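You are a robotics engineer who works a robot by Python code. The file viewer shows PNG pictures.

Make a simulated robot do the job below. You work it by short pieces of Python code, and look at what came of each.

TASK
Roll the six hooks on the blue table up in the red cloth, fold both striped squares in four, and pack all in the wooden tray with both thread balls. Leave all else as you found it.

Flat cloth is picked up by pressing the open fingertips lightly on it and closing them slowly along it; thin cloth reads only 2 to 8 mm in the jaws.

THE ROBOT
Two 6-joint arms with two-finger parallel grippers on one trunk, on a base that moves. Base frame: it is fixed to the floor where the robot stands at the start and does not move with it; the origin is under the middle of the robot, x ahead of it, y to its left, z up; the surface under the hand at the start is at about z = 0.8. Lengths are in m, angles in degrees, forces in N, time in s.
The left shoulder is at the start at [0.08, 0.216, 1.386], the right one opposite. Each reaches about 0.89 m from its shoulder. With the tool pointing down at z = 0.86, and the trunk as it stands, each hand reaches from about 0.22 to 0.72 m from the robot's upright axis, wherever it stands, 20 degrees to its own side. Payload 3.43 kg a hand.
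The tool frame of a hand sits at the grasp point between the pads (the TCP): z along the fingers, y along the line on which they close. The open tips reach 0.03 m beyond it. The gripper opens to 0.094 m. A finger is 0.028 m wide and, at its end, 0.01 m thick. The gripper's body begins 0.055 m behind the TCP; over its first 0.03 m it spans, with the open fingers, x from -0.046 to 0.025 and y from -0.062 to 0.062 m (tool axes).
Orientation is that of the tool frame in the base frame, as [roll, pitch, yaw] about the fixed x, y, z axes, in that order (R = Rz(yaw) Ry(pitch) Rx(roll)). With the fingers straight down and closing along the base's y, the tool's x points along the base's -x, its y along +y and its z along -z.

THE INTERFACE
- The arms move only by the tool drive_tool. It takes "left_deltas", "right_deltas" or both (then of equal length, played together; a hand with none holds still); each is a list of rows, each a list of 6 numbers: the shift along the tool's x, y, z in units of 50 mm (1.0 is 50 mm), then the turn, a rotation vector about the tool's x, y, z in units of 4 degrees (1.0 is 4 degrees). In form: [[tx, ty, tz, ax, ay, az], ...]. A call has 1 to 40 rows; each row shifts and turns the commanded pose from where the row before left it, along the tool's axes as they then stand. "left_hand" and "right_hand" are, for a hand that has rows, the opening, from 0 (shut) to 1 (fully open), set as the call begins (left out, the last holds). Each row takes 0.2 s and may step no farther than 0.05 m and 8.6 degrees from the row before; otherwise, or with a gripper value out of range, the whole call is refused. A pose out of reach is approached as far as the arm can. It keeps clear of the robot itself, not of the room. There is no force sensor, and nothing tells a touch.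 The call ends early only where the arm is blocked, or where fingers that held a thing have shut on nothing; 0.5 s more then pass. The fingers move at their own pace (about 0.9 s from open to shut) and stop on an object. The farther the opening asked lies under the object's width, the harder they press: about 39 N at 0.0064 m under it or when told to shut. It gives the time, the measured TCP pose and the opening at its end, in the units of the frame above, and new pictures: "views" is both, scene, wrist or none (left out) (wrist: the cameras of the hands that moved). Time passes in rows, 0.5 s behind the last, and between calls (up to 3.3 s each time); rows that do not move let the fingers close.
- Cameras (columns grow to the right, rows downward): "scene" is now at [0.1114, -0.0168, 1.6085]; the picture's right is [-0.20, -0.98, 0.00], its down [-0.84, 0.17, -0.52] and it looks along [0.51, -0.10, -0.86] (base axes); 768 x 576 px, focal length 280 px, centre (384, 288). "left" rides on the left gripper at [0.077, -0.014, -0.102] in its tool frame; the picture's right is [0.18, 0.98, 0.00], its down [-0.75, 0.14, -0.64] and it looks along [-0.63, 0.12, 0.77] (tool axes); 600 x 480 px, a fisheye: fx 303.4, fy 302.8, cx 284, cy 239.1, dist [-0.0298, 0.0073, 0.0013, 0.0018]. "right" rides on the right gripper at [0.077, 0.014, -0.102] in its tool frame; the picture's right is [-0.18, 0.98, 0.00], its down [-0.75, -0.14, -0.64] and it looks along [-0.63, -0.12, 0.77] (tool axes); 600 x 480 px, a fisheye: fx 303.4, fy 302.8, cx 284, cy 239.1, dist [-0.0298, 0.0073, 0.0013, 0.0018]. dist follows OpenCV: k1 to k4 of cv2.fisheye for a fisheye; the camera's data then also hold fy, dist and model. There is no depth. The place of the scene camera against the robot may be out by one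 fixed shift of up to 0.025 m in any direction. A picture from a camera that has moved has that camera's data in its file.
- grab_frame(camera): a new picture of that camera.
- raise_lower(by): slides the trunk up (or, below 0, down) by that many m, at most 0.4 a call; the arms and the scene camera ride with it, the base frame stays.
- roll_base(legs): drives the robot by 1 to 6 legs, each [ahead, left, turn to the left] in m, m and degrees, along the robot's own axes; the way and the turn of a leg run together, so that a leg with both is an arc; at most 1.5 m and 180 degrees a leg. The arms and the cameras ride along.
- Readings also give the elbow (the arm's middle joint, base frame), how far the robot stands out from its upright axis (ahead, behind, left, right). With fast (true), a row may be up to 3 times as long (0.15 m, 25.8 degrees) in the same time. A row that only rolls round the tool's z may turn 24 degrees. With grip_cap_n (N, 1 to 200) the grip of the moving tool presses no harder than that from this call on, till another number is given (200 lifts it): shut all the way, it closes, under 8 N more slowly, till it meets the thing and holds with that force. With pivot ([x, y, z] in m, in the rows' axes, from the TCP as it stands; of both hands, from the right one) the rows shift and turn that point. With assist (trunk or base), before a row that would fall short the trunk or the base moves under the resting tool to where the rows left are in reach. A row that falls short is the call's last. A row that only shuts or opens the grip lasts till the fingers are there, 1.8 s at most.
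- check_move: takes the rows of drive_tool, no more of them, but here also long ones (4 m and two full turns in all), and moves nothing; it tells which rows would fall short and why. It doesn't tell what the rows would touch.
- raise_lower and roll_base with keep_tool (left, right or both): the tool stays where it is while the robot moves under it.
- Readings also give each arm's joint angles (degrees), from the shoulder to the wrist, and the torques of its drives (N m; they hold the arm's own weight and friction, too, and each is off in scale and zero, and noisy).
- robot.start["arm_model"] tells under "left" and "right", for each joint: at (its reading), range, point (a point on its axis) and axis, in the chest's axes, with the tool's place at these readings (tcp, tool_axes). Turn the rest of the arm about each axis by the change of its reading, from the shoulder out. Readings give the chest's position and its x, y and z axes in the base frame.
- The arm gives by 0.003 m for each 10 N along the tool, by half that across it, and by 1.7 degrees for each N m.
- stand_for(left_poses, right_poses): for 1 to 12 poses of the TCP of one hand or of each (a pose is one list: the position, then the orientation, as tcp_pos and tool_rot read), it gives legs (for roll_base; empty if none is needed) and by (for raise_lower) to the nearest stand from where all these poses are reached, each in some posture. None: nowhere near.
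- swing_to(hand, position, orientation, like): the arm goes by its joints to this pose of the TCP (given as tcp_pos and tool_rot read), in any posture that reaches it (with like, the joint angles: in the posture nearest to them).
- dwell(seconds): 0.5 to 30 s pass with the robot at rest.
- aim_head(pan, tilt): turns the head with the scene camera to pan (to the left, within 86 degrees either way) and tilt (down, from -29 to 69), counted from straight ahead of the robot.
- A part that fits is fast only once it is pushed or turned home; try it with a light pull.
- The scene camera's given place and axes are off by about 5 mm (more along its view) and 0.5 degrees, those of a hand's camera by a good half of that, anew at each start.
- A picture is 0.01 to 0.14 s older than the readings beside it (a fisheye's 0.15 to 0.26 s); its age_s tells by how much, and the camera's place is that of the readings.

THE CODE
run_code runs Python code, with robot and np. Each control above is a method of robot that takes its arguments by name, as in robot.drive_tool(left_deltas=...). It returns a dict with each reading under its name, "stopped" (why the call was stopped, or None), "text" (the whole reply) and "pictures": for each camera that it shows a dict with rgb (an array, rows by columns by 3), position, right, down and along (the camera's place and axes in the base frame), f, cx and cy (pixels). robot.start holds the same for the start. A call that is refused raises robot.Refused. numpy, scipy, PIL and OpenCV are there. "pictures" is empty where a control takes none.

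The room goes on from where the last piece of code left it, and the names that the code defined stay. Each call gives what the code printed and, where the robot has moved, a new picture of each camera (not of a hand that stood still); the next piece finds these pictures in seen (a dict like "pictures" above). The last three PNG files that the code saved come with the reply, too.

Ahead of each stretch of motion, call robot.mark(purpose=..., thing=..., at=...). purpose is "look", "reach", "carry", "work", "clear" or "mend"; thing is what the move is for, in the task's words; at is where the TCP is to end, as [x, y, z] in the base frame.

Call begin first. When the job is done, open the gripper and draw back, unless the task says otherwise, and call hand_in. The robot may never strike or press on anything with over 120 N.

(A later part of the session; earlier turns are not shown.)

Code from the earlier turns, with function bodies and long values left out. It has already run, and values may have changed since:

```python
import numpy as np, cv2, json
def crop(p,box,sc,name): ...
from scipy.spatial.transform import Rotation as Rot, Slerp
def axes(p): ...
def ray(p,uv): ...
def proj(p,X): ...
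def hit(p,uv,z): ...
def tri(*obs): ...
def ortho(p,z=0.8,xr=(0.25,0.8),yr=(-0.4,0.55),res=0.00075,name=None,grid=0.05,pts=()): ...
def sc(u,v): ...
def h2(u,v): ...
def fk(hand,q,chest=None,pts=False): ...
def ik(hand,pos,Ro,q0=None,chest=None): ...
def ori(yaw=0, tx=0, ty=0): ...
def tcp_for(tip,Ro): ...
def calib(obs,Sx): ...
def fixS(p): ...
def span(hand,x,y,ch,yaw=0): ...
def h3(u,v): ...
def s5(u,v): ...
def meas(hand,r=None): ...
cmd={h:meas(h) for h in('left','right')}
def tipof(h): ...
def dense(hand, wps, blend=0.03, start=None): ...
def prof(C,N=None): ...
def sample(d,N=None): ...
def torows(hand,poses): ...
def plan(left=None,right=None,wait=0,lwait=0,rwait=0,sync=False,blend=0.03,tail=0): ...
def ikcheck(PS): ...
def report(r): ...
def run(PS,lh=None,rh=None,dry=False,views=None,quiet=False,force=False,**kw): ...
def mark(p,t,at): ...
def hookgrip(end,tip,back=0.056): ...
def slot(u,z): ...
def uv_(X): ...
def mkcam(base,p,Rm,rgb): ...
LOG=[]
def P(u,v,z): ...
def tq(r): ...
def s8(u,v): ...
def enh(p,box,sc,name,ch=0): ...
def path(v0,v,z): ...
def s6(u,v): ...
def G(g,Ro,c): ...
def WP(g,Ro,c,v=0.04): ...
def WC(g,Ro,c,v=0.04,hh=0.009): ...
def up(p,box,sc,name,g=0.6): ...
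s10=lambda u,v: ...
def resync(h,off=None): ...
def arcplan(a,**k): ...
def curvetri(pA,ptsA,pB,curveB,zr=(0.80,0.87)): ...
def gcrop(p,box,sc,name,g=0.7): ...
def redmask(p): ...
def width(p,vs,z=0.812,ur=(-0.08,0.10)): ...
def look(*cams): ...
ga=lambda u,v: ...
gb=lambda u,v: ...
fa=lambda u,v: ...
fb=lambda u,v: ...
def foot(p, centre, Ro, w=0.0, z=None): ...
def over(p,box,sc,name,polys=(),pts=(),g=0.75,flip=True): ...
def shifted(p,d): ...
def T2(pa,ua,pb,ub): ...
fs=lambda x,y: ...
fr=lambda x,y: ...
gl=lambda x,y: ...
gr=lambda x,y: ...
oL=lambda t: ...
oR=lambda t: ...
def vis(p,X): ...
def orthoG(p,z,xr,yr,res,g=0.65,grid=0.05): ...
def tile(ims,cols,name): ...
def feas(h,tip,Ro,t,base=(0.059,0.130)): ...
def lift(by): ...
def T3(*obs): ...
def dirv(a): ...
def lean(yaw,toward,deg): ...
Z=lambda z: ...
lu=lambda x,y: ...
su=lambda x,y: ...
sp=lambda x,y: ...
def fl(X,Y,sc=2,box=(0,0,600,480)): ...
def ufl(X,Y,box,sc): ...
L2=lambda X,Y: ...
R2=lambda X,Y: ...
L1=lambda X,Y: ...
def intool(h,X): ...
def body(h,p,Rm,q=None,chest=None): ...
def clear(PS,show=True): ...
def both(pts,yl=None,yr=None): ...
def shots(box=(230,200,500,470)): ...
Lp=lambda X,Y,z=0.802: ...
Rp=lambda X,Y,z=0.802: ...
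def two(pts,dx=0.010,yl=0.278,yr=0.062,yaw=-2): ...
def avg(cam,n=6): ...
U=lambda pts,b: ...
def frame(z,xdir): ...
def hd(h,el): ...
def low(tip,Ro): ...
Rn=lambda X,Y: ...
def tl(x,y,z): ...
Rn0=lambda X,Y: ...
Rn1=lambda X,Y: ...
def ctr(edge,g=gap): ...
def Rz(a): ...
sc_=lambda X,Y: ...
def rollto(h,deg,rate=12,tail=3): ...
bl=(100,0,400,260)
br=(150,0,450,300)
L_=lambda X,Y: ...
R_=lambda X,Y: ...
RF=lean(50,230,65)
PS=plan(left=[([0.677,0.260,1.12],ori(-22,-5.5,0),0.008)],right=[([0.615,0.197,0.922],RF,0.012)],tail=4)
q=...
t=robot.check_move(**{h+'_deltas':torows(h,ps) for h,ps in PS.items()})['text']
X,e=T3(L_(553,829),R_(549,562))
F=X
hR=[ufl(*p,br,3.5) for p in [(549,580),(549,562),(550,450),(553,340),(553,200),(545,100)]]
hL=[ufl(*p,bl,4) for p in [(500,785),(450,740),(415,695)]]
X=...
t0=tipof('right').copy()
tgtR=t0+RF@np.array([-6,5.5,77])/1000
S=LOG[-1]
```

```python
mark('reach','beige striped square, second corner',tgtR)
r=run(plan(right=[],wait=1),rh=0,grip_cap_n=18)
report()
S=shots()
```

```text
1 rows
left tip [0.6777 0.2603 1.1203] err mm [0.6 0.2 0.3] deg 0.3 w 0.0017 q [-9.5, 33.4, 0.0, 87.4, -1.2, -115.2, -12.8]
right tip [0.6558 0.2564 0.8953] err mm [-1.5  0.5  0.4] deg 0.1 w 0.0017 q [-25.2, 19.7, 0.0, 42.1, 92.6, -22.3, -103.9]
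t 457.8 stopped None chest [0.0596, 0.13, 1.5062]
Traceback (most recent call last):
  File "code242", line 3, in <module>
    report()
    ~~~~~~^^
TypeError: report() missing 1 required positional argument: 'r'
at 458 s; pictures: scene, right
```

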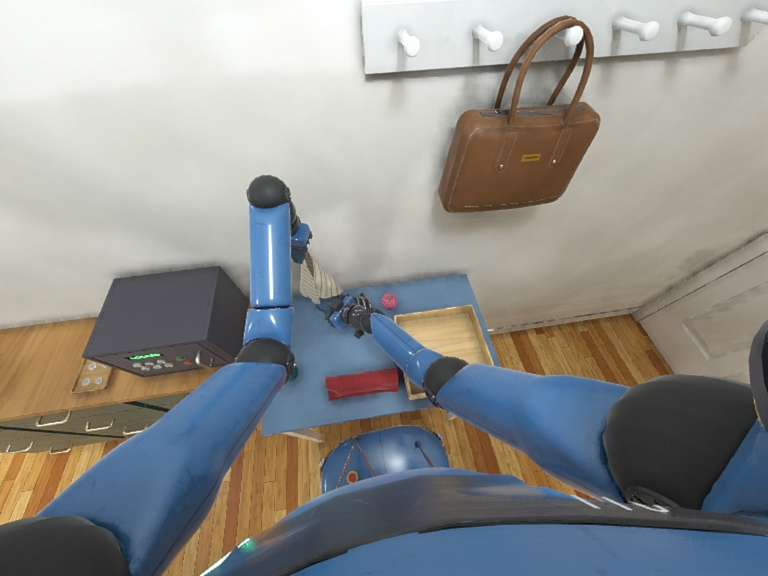

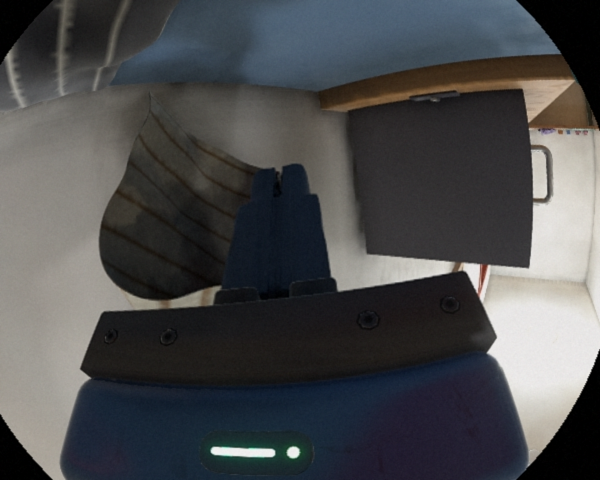

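```python
import inspect
S=shots()
np.set_printoptions(precision=3,suppress=True)
print(cmd)
print(RF)
```

```text
{'left': (array([0.674, 0.26 , 1.15 ]), array([[-0.923,  0.373,  0.096],
       [ 0.375,  0.927, -0.   ],
       [-0.089,  0.036, -0.995]])), 'right': (array([0.64 , 0.235, 0.908]), array([[-0.272, -0.766,  0.583],
       [-0.324,  0.643,  0.694],
       [-0.906, -0.   , -0.423]]))}
[[-0.272 -0.766  0.583]
 [-0.324  0.643  0.694]
 [-0.906 -0.    -0.423]]
at 458 s; pictures: s.png, l.png, r.png
```

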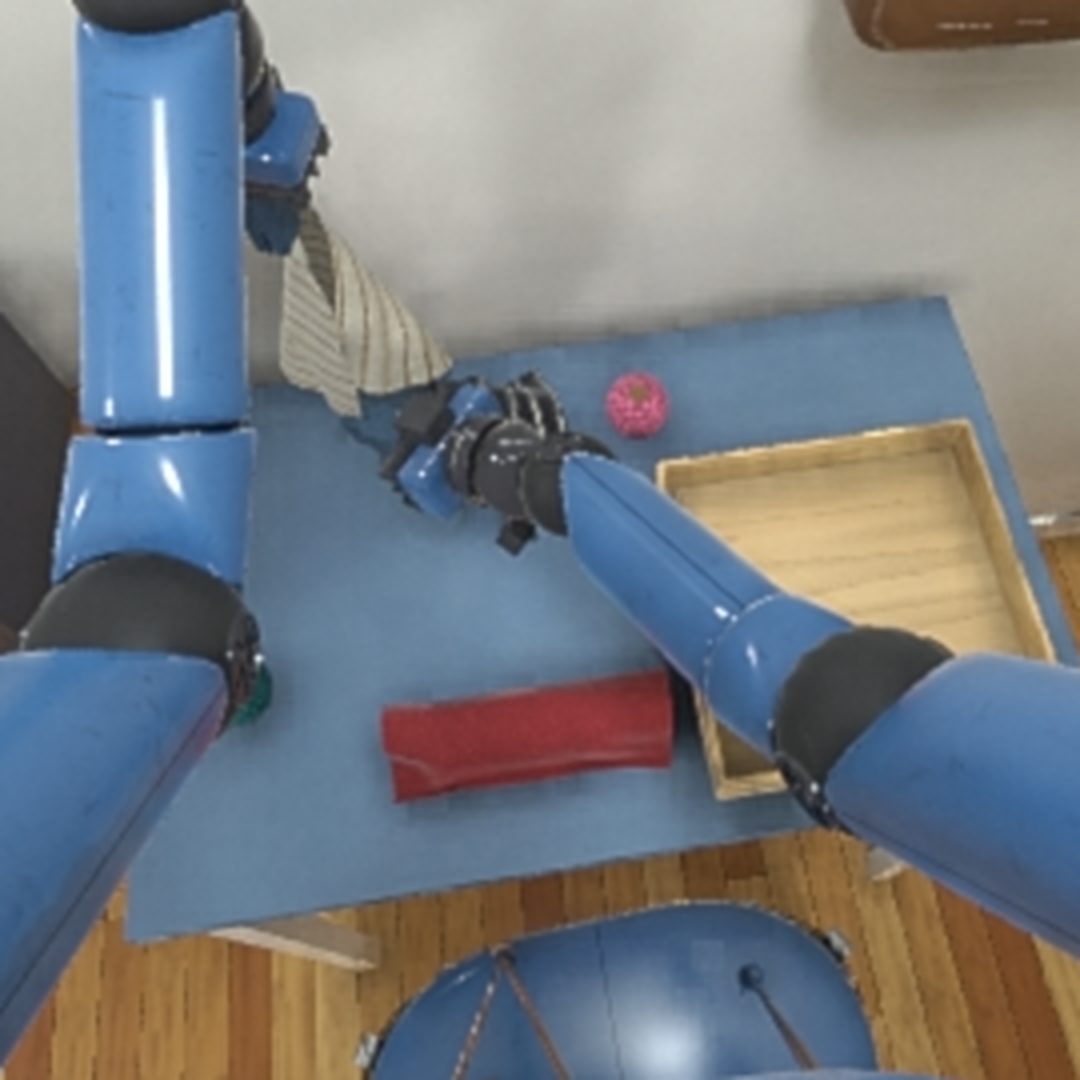

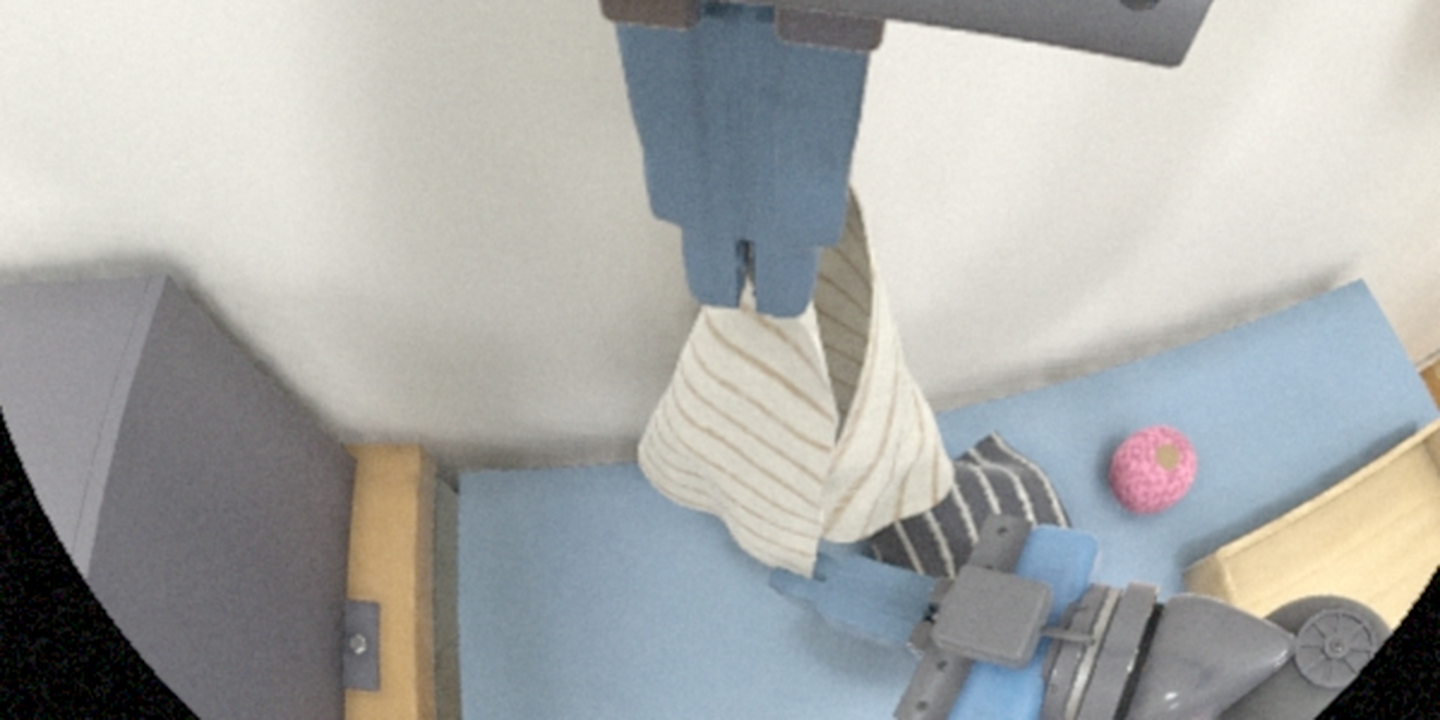

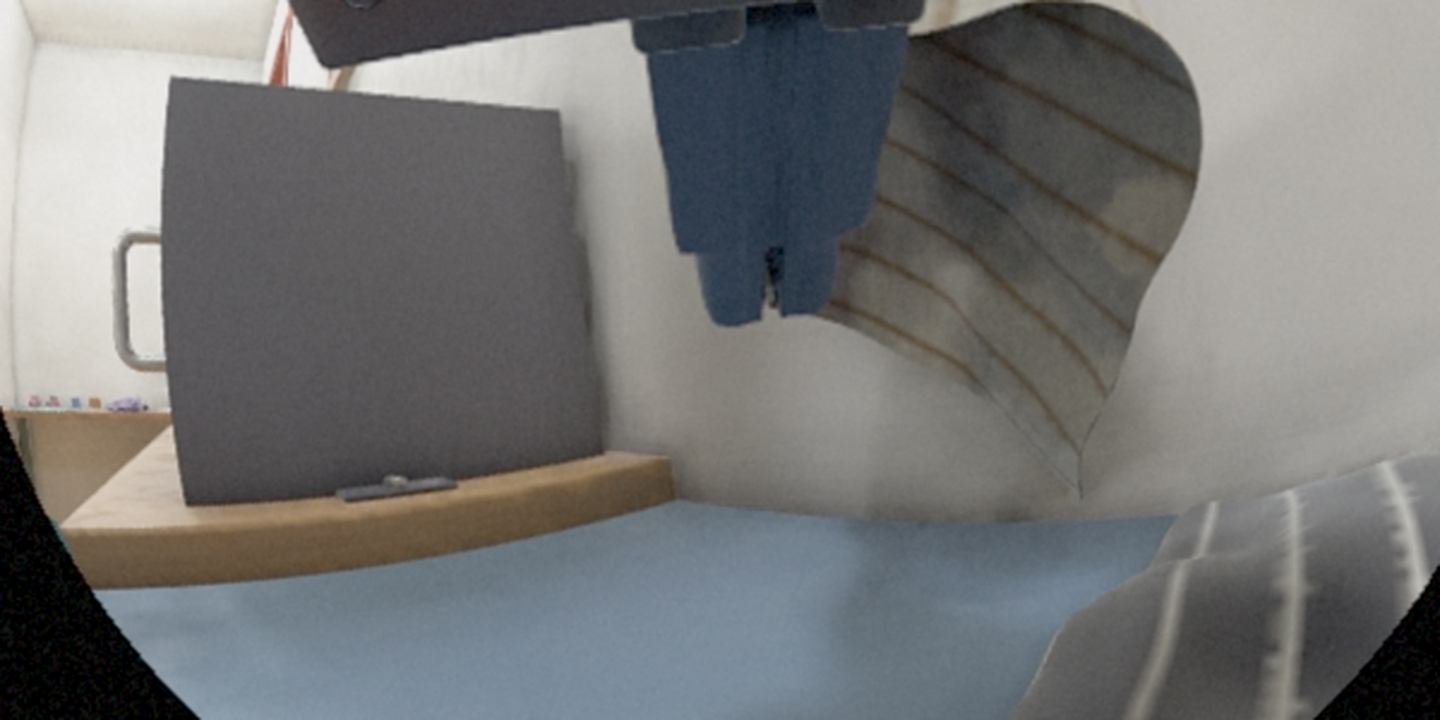

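```python
from scipy.spatial.transform import Slerp
def sl(A,B,t): return Slerp([0,1],Rot.from_matrix([A,B]))(t).as_matrix()
def direct(h_fn,n):
    # sample a param path with ease in/out
    w=np.r_[0.3,0.65,np.ones(n-4),0.65,0.3]; s=np.cumsum(w)/w.sum()
    PS={'left':[],'right':[]}
    for t in s:
        for h,(tip,Rm) in h_fn(t).items(): PS[h].append((np.array(tip)-Rm[:,2]*0.03,Rm))
    return PS
from scipy.interpolate import CubicSpline,PchipInterpolator
L0=cmd['left'][0]+cmd['left'][1][:,2]*.03; R0t=cmd['right'][0]+cmd['right'][1][:,2]*.03
RL0=cmd['left'][1].copy(); RR0=cmd['right'][1].copy()
RL1=ori(15,-15,16); RR1=ori(90,-20,0)
ts=[0,0.3,0.65,1]
Lc=CubicSpline(ts,[L0,[0.615,0.27,1.165],[0.545,0.277,1.15],[0.505,0.277,1.08]])
d0=R0t-L0
def rel(t):
    a=np.radians(np.interp(t,[0,0.15,0.5,1],[1,5,45,90])); r=np.interp(t,[0,0.3,1],[np.linalg.norm(d0),0.212,0.205])
    v=np.array([d0[0]/0.226*(1-t),-np.sin(a),-np.cos(a)]);return v/np.linalg.norm(v)*r
def fn(t): return {'left':(Lc(t),sl(RL0,RL1,t)),'right':(Lc(t)+rel(t),sl(RR0,RR1,np.clip((t-0.15)/0.85,0,1)))}
PS=direct(fn,18)
print(clear(PS))
for i in range(0,18,2): print([np.round(PS[h][i][0]+PS[h][i][1][:,2]*.03,3) for h in PS])
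run(PS,dry=True)
```

```text
(0, np.float64(0.157), 'finger', 'body', np.float64(0.225))
(2, np.float64(0.156), 'finger', 'body', np.float64(0.22))
(4, np.float64(0.155), 'finger', 'body', np.float64(0.214))
(6, np.float64(0.158), 'finger', 'body', np.float64(0.211))
(8, np.float64(0.163), 'finger', 'body', np.float64(0.21))
(10, np.float64(0.164), 'finger', 'body', np.float64(0.209))
(12, np.float64(0.151), 'body', 'body', np.float64(0.207))
(14, np.float64(0.135), 'body', 'body', np.float64(0.206))
(16, np.float64(0.122), 'body', 'body', np.float64(0.205))
(17, np.float64(0.119), 'body', 'body', np.float64(0.205))
[array([0.673, 0.261, 1.125]), array([0.654, 0.255, 0.9  ])]
[array([0.653, 0.264, 1.146]), array([0.636, 0.248, 0.927])]
[array([0.626, 0.269, 1.161]), array([0.612, 0.209, 0.956])]
[array([0.599, 0.272, 1.167]), array([0.588, 0.165, 0.986])]
[array([0.573, 0.275, 1.164]), array([0.564, 0.126, 1.016])]
[array([0.549, 0.277, 1.153]), array([0.542, 0.103, 1.037])]
[array([0.529, 0.278, 1.135]), array([0.525, 0.086, 1.056])]
[array([0.514, 0.278, 1.11 ]), array([0.512, 0.076, 1.07 ])]
[array([0.506, 0.277, 1.085]), array([0.506, 0.072, 1.079])]
IK short left 0 [0.671 0.261 1.155] 4.6 [  -9.   33.    0.   89.   -1. -115.  -12.]
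IK short left 1 [0.662 0.263 1.164] 12.3 [  -9.   31.    0.   92.    0. -115.  -11.]
IK short left 2 [0.65  0.266 1.175] 22.4 [  -8.   29.    0.   98.    2. -115.   -8.]
IK short left 3 [0.636 0.268 1.185] 30.4 [  -8.   26.    0.  103.    3. -115.   -6.]
IK short left 4 [0.623 0.271 1.191] 36.4 [  -7.   24.    0.  107.    5. -115.   -3.]
IK short left 5 [0.609 0.273 1.195] 40.4 [  -7.   21.    0.  111.    6. -115.   -0.]
IK short left 6 [0.595 0.275 1.197] 42.7 [  -6.   19.    0.  115.    8. -115.    2.]
IK short left 7 [0.581 0.277 1.196] 43.2 [  -5.   16.    0.  119.    9. -115.    5.]
IK short left 8 [0.568 0.279 1.194] 42.0 [  -5.   14.    0.  121.   10. -115.    8.]
IK short left 9 [0.556 0.281 1.189] 39.3 [  -4.   11.    0.  124.   11. -115.   10.]
IK short left 10 [0.544 0.282 1.182] 35.0 [  -4.    9.    0.  126.   12. -115.   13.]
IK short left 11 [0.533 0.283 1.173] 29.4 [  -3.    7.    0.  127.   13. -115.   15.]
IK short left 12 [0.523 0.284 1.163] 22.5 [  -3.    5.    0.  128.   14. -115.   17.]
IK short left 13 [0.514 0.285 1.151] 14.4 [  -2.    4.    0.  129.   15. -115.   19.]
IK short left 14 [0.507 0.285 1.138] 5.2 [  -2.    3.    0.  128.   16. -115.   21.]
18 rows left hand would fall short: row 1, 2, 3, 4, 5, 6, 7, 8, 10 (row 1: joint 5 at its end (1 is at the shoulder); short by 0.006 m and 1.0 degrees; another posture of the arm reaches the last pose; with assist the robot looks for a place from which the rows are in reach)
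at 458 s; pictures: scene
```

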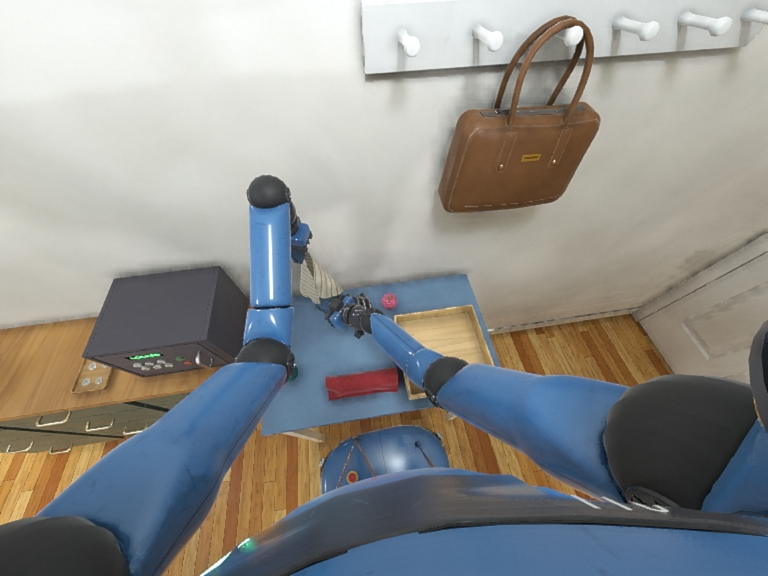

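```python
Lc=CubicSpline(ts,[L0,[0.625,0.27,1.155],[0.555,0.277,1.14],[0.51,0.277,1.078]])
def RLf(t):
    return ori(np.interp(t,[0,1],[-22,15]),float(PchipInterpolator([0,0.15,0.45,0.8,1],[-5.5,-16,-22,-20,-15])(t)),np.interp(t,[0,1],[0,16]))
def fn(t): return {'left':(Lc(t),RLf(t)),'right':(Lc(t)+rel(t),sl(RR0,RR1,np.clip((t-0.12)/0.88,0,1)))}
PS=direct(fn,18)
print(clear(PS,False))
for h in PS: print(h,max(np.linalg.norm(np.array(r)[3:])*4 for r in torows(h,PS[h])))
run(PS,dry=True)
```

```text
(17, np.float64(0.119), 'body', 'body', np.float64(0.205))
left 4.980503847115291
right 5.098482788025459
18 rows every row is in reach
at 458 s; pictures: scene
```

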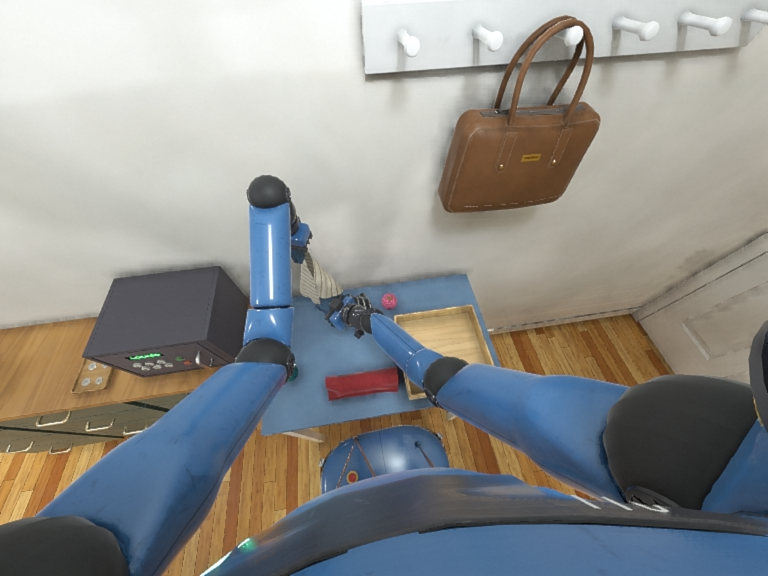

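```python
mark('work','beige striped square',[0.51,0.072,1.078])
r=run(PS)
S=shots()
```

```text
18 rows
left tip [0.51  0.278 1.078] err mm [0.4 0.7 0.4] deg 0.2 w 0.0017 q [-0.7, -1.1, 0.0, 126.4, 16.5, -108.9, 23.2]
right tip [0.509 0.072 1.078] err mm [-1.2 -0.2 -0.1] deg 0.4 w 0.0017 q [-28.4, 1.7, 0.0, 123.7, -9.6, -107.2, -66.2]
t 461.7 stopped None chest [0.0595, 0.1303, 1.5062]
at 462 s; pictures: scene, right, left, s.png, l.png, r.png
```

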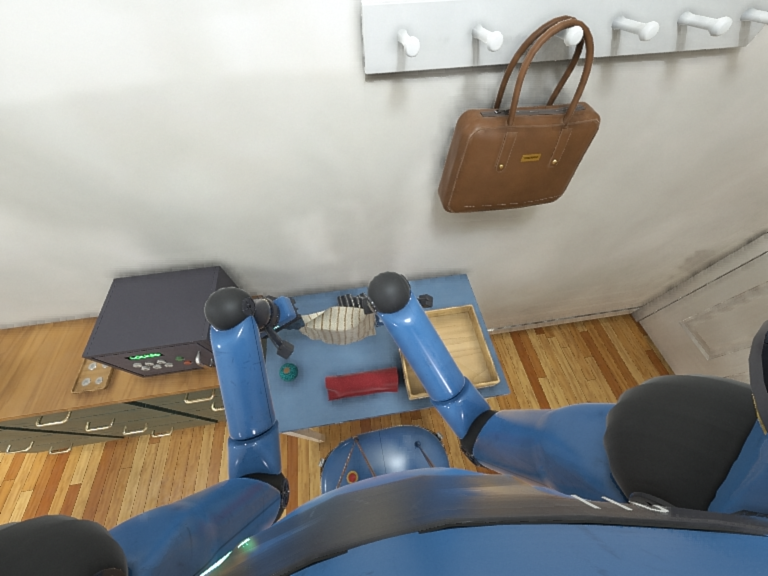

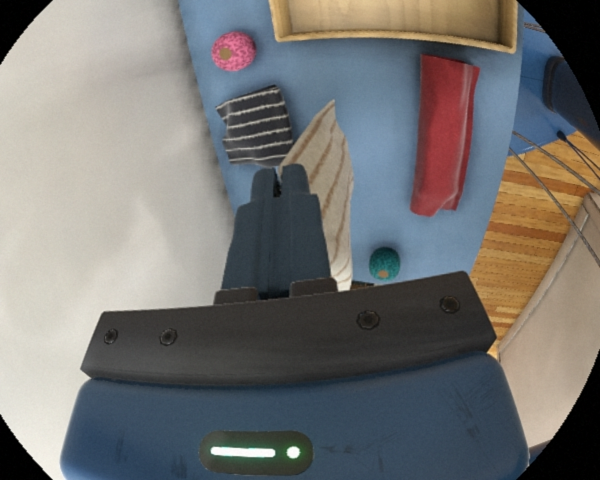

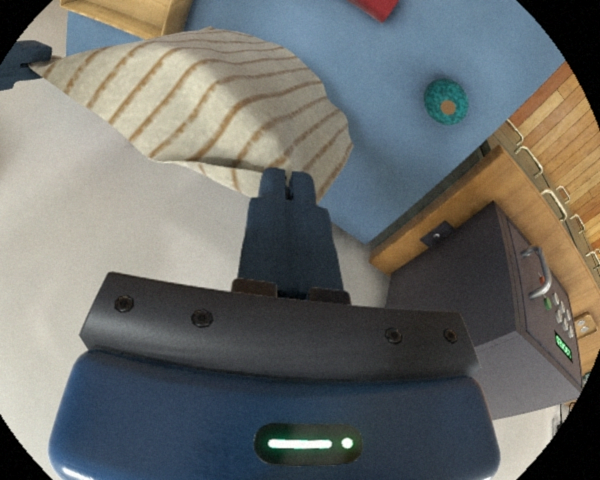

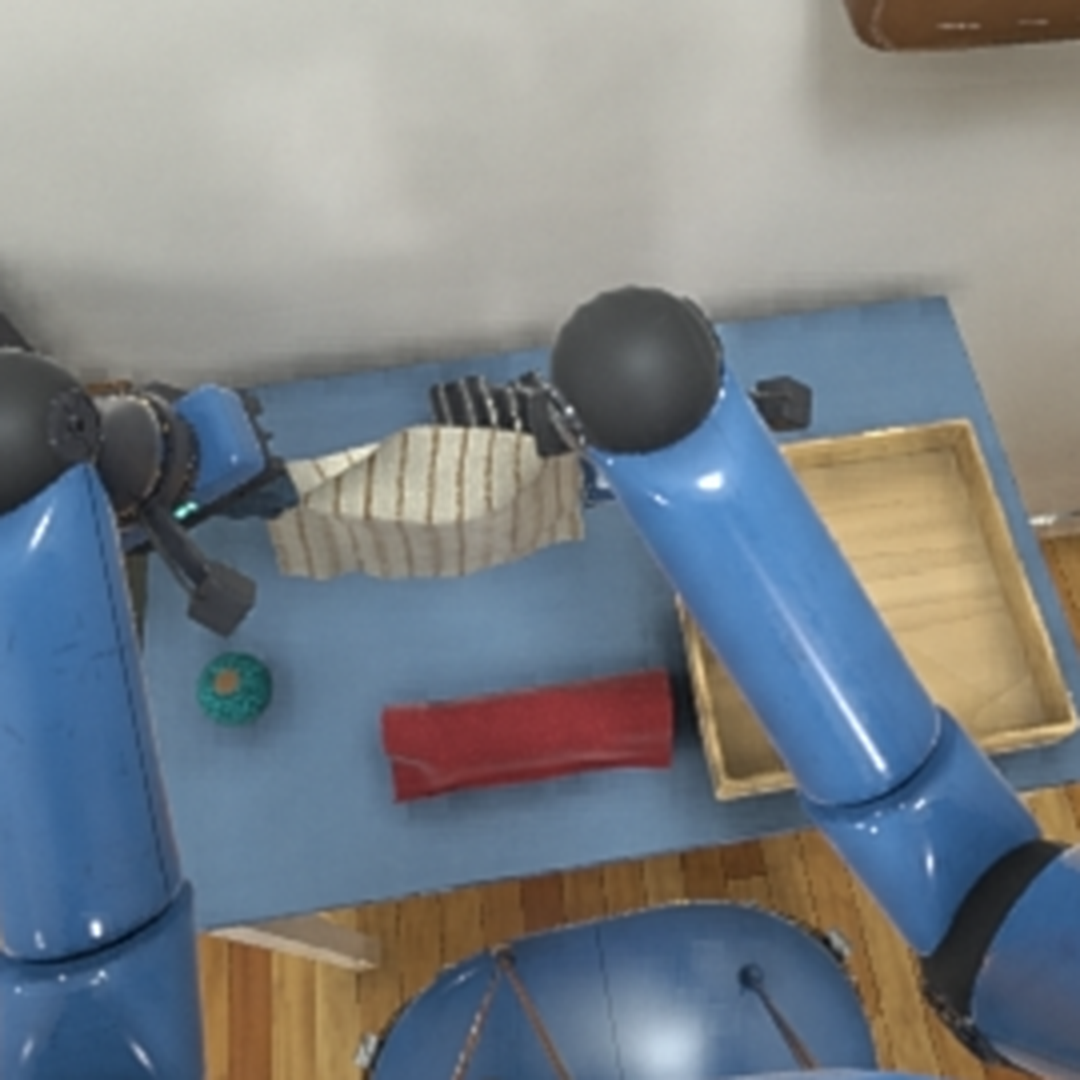

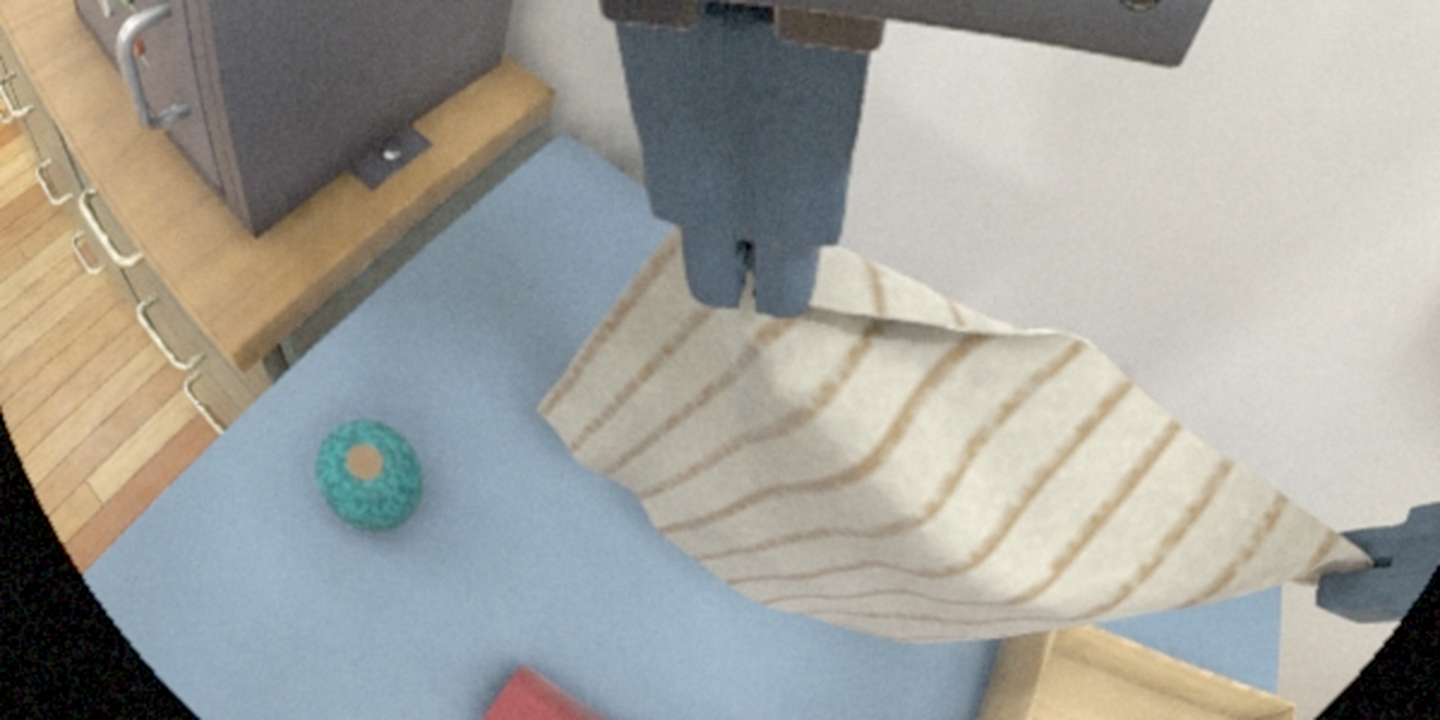

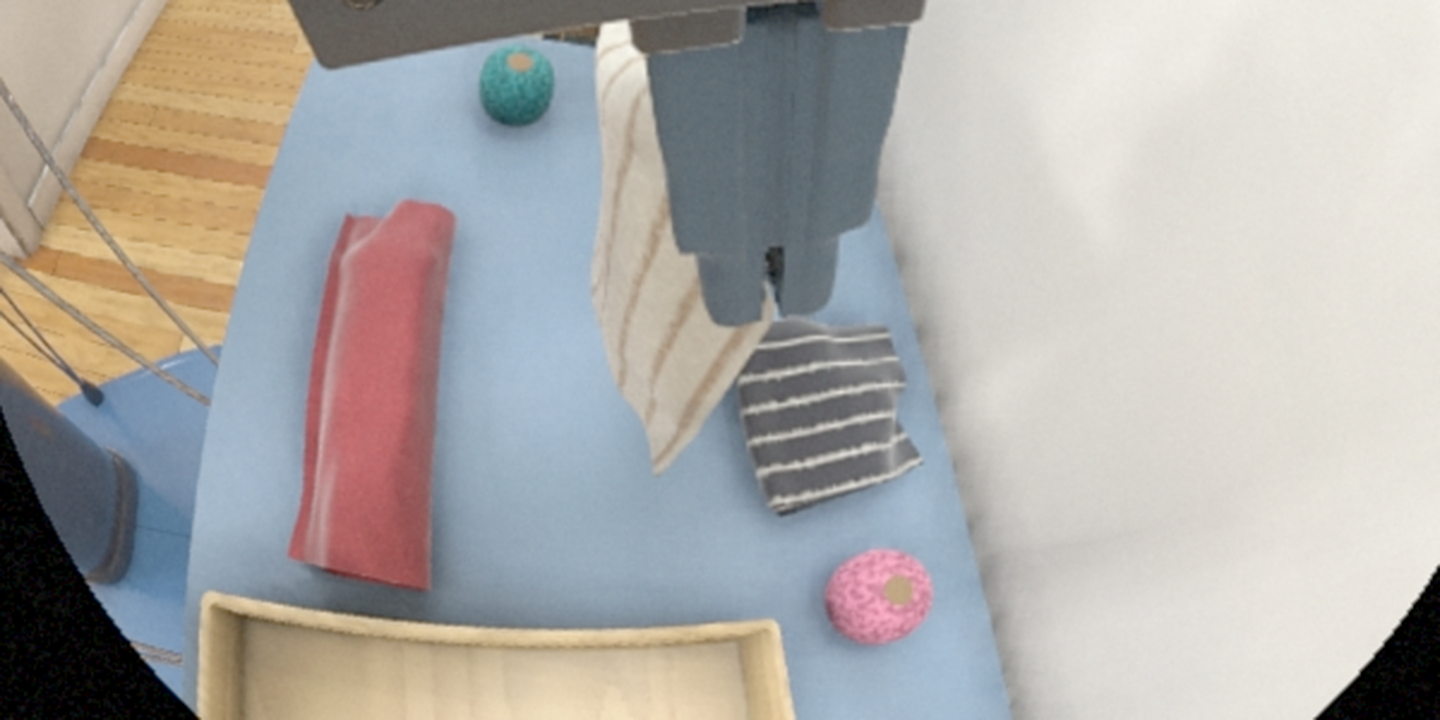

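```python
bx=(0,0,600,300)
def U(X,Y): return ufl(X,Y,bx,2.4)
def Sx(X,Y,box=(230,200),sc=4): return (box[0]+X/sc-0.5,box[1]+Y/sc-0.5)
print('E',T3((S['scene'],Sx(281,573)),(S['left'],U(540,410))))
print('G',T3((S['scene'],Sx(583,538)),(S['right'],U(658,472))))
print('kink',T3((S['scene'],Sx(410,427)),(S['left'],U(1085,340))))
for z in (0.83,0.84,0.85):
    print(z,[hit(S['scene'],Sx(*q),z) for q in [(281,573),(320,577),(350,570),(400,578),(460,575),(520,555),(583,538)]])
```

```text
E (array([0.586, 0.341, 0.756]), array([6.3, 6.3]))
G (array([0.521, 0.077, 0.881]), array([13.5, 13.5]))
kink (array([0.541, 0.184, 1.071]), array([10., 10.]))
0.83 [array([0.549, 0.323, 0.83 ]), array([0.538, 0.291, 0.83 ]), array([0.539, 0.266, 0.83 ]), array([0.524, 0.226, 0.83 ]), array([0.516, 0.177, 0.83 ]), array([0.524, 0.125, 0.83 ]), array([0.528, 0.07 , 0.83 ])]
0.84 [array([0.544, 0.321, 0.84 ]), array([0.534, 0.289, 0.84 ]), array([0.535, 0.265, 0.84 ]), array([0.52 , 0.225, 0.84 ]), array([0.513, 0.176, 0.84 ]), array([0.52 , 0.124, 0.84 ]), array([0.524, 0.07 , 0.84 ])]
0.85 [array([0.54 , 0.318, 0.85 ]), array([0.53 , 0.287, 0.85 ]), array([0.531, 0.263, 0.85 ]), array([0.516, 0.224, 0.85 ]), array([0.509, 0.175, 0.85 ]), array([0.516, 0.124, 0.85 ]), array([0.52 , 0.071, 0.85 ])]
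at 462 s; pictures: none, as the robot has not moved
```

```python
S=shots()
```

```text
at 464 s; pictures: s.png, l.png, r.png
```

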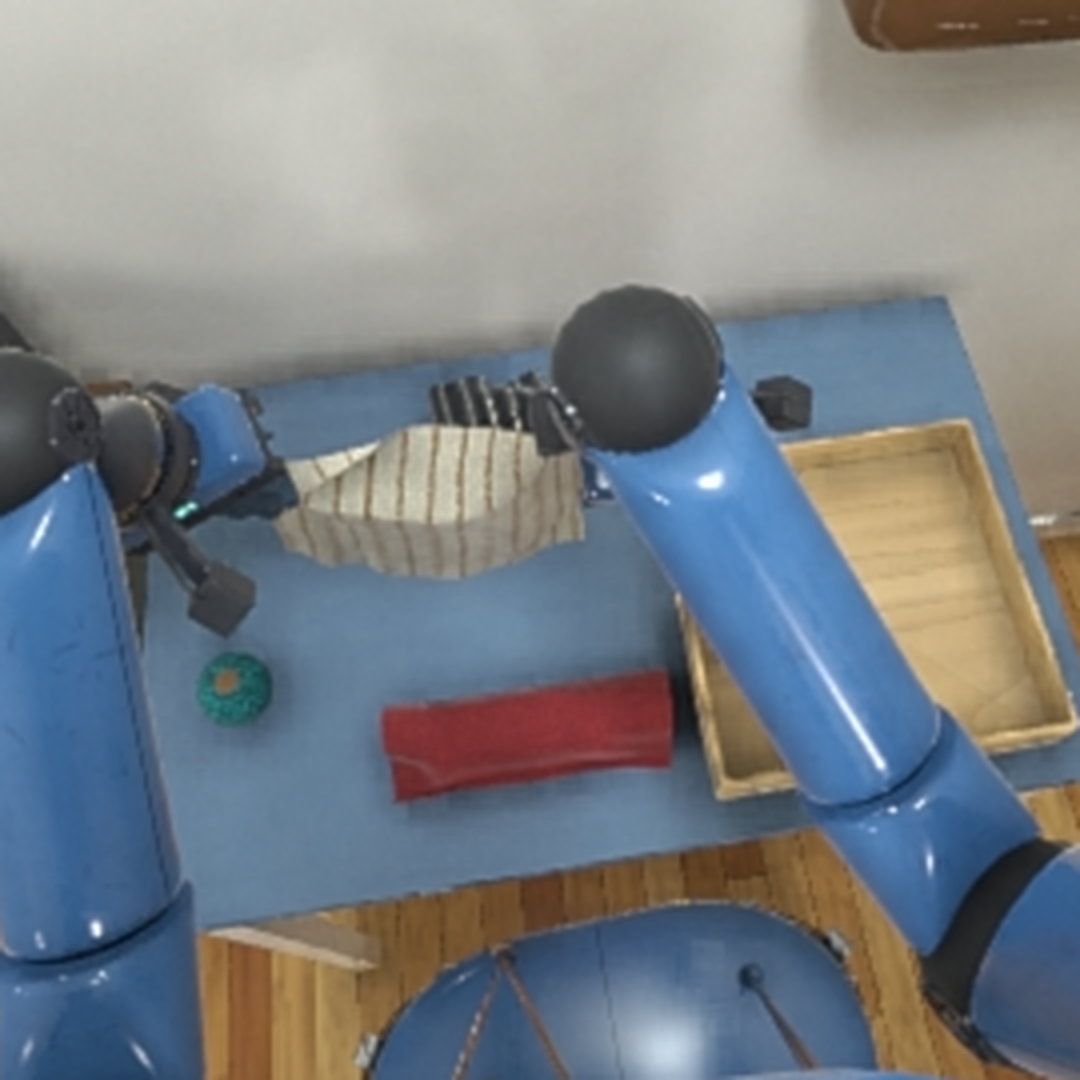

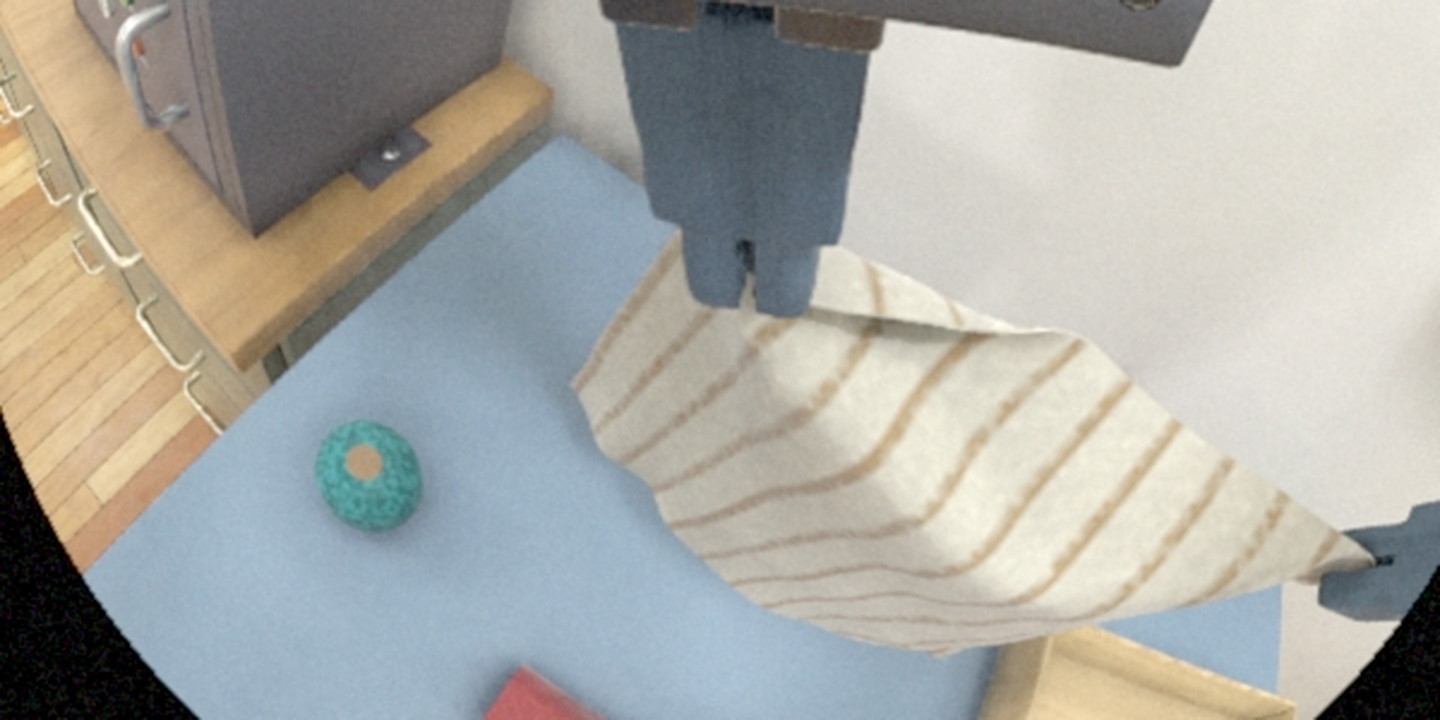

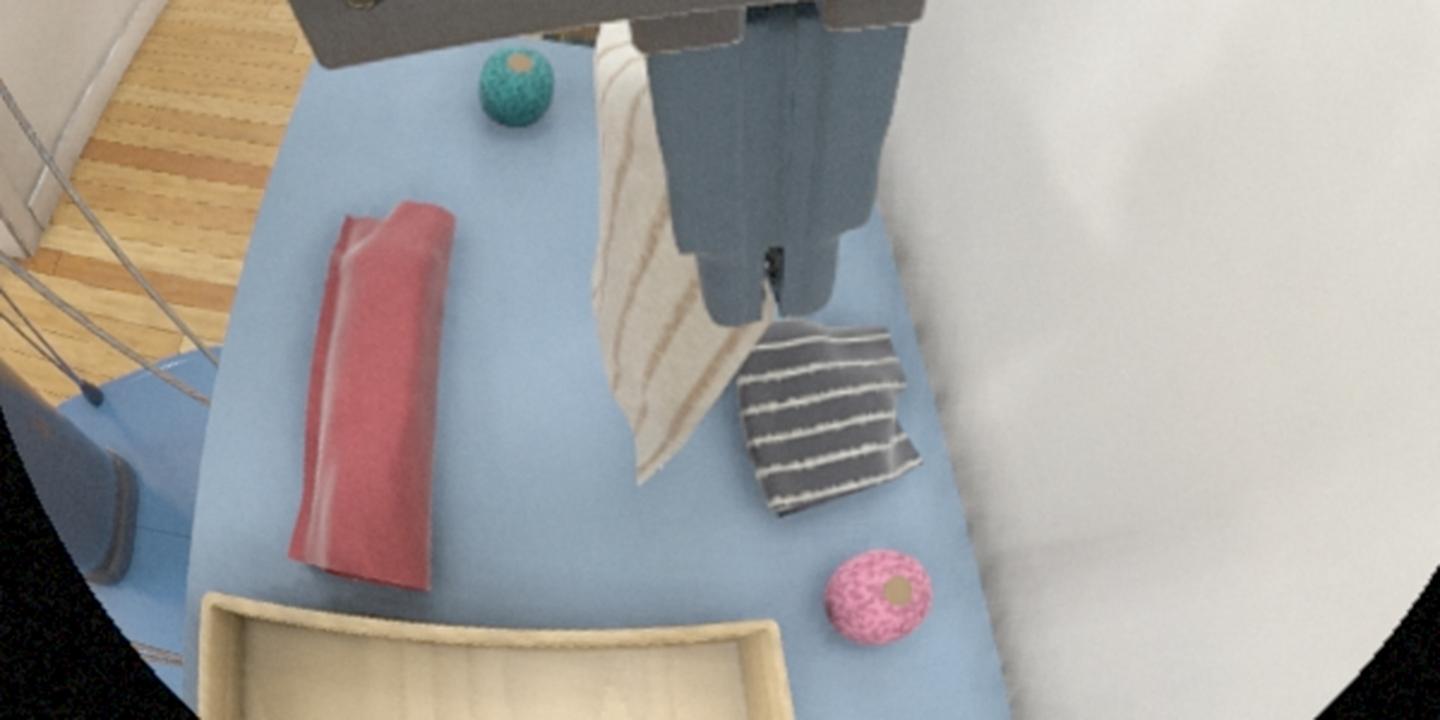

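```python
print('E',T3((S['scene'],Sx(286,547)),(S['left'],U(573,385))))
print('G',T3((S['scene'],Sx(583,540)),(S['right'],U(640,485))),T3((S['left'],U(942,656)),(S['right'],U(640,485))))
print('teal',T3((S['scene'],Sx(234,688)),(S['right'],U(516,87))),T3((S['left'],U(369,476)),(S['right'],U(516,87))))
print('pink',hit(S['right'],U(879,597),0.826))
for z in (0.84,0.85):
    print(z,[hit(S['scene'],Sx(*q),z) for q in [(286,547),(330,565),(360,563),(400,576),(460,577),(520,555),(583,538)]])
    print(z,[hit(S['left'],U(*q),z) for q in [(573,385),(600,445),(655,492),(700,558),(770,605),(850,635),(942,656)]])
print([hit(S['right'],U(*q),0.81) for q in [(455,212),(430,588),(740,385),(780,515),(920,460)]])
```

```text
E (array([0.579, 0.322, 0.828]), array([7.6, 7.6]))
G (array([0.52 , 0.076, 0.868]), array([9.2, 9.2])) (array([0.533, 0.084, 0.856]), array([1.5, 1.5]))
teal (array([0.466, 0.367, 0.831]), array([6.6, 6.6])) (array([0.474, 0.381, 0.823]), array([1.3, 1.3]))
pink [0.662 0.01  0.826]
0.84 [array([0.567, 0.316, 0.84 ]), array([0.543, 0.281, 0.84 ]), array([0.54 , 0.256, 0.84 ]), array([0.522, 0.225, 0.84 ]), array([0.511, 0.176, 0.84 ]), array([0.52 , 0.125, 0.84 ]), array([0.524, 0.07 , 0.84 ])]
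0.84 [array([0.581, 0.324, 0.84 ]), array([0.56 , 0.295, 0.84 ]), array([0.553, 0.258, 0.84 ]), array([0.533, 0.222, 0.84 ]), array([0.528, 0.179, 0.84 ]), array([0.531, 0.132, 0.84 ]), array([0.541, 0.075, 0.84 ])]
0.85 [array([0.562, 0.313, 0.85 ]), array([0.539, 0.279, 0.85 ]), array([0.536, 0.254, 0.85 ]), array([0.518, 0.223, 0.85 ]), array([0.507, 0.175, 0.85 ]), array([0.516, 0.124, 0.85 ]), array([0.52 , 0.071, 0.85 ])]
0.85 [array([0.576, 0.323, 0.85 ]), array([0.556, 0.294, 0.85 ]), array([0.549, 0.259, 0.85 ]), array([0.53 , 0.223, 0.85 ]), array([0.524, 0.181, 0.85 ]), array([0.528, 0.136, 0.85 ]), array([0.537, 0.081, 0.85 ])]
[array([0.437, 0.273, 0.81 ]), array([0.425, 0.038, 0.81 ]), array([0.612, 0.157, 0.81 ]), array([0.621, 0.071, 0.81 ]), array([0.725, 0.094, 0.81 ])]
at 464 s; pictures: none, as the robot has not moved
```

```python
PS=plan(left=[([0.44,0.283,1.052],ori(35,-14,24),0.012)],right=[([0.46,0.064,1.052],ori(90,-14,0),0.012)],sync=True)
print(clear(PS,False))
run(PS,dry=True)
```

```text
(0, np.float64(0.122), 'body', 'body', np.float64(0.206))
8 rows every row is in reach
at 464 s; pictures: scene
```

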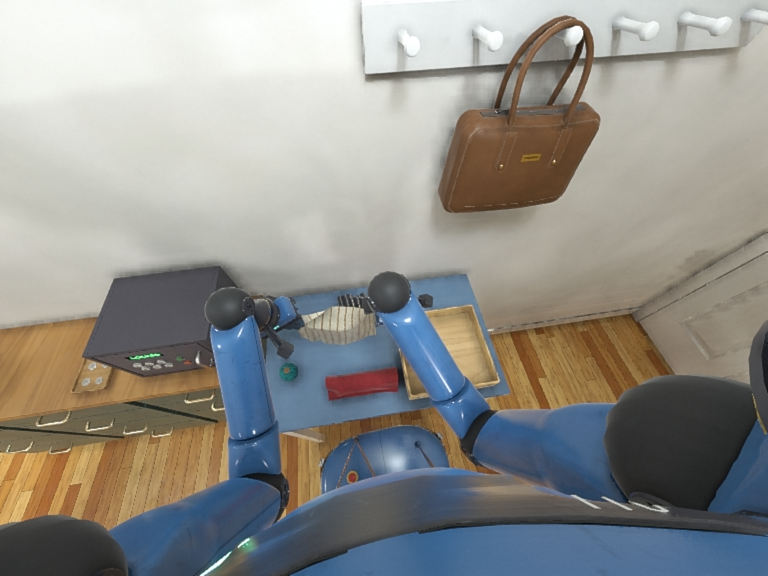

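```python
mark('work','beige striped square',[0.46,0.064,1.052])
r=run(PS)
```

```text
8 rows
left tip [0.44  0.284 1.053] err mm [-0.3  0.5  0.6] deg 0.2 w 0.0017 q [7.4, -13.8, 0.0, 131.6, 26.1, -104.6, 37.2]
right tip [0.458 0.064 1.053] err mm [-1.9 -0.2  0.5] deg 0.2 w 0.0017 q [-29.5, -3.8, 0.0, 126.1, -7.1, -109.7, -63.7]
t 466.3 stopped None chest [0.0588, 0.13, 1.5062]
at 466 s; pictures: scene, right, left
```

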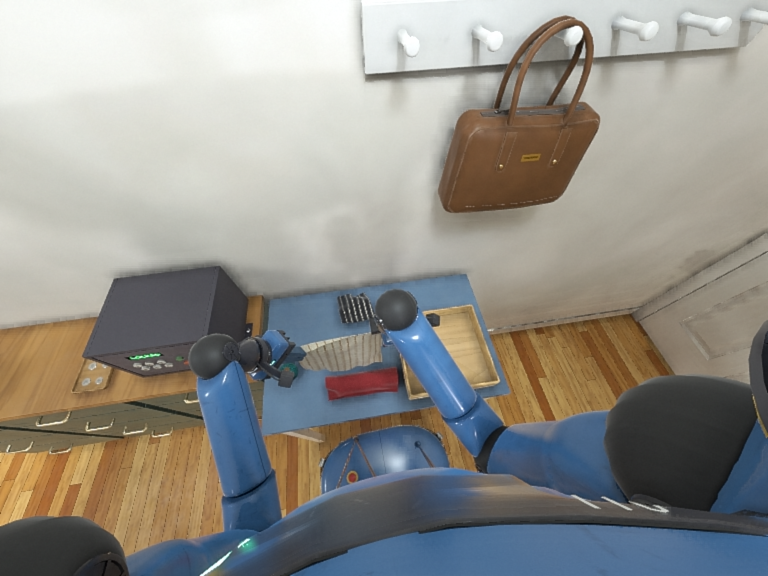

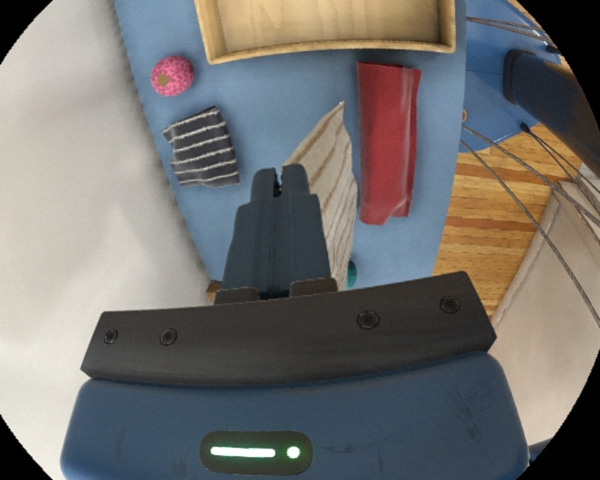

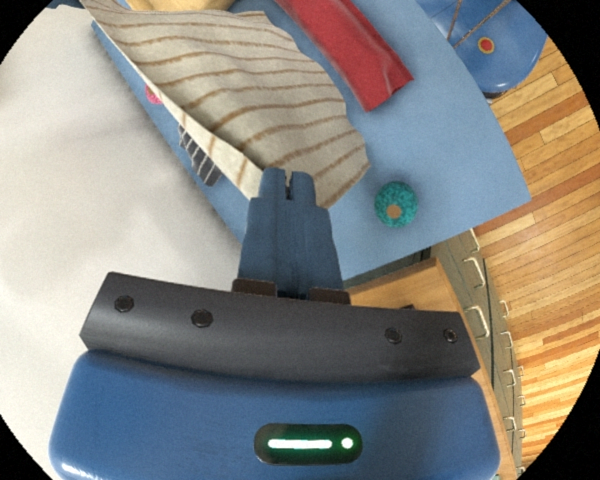

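```python
S=shots()
```

```text
at 468 s; pictures: s.png, l.png, r.png
```

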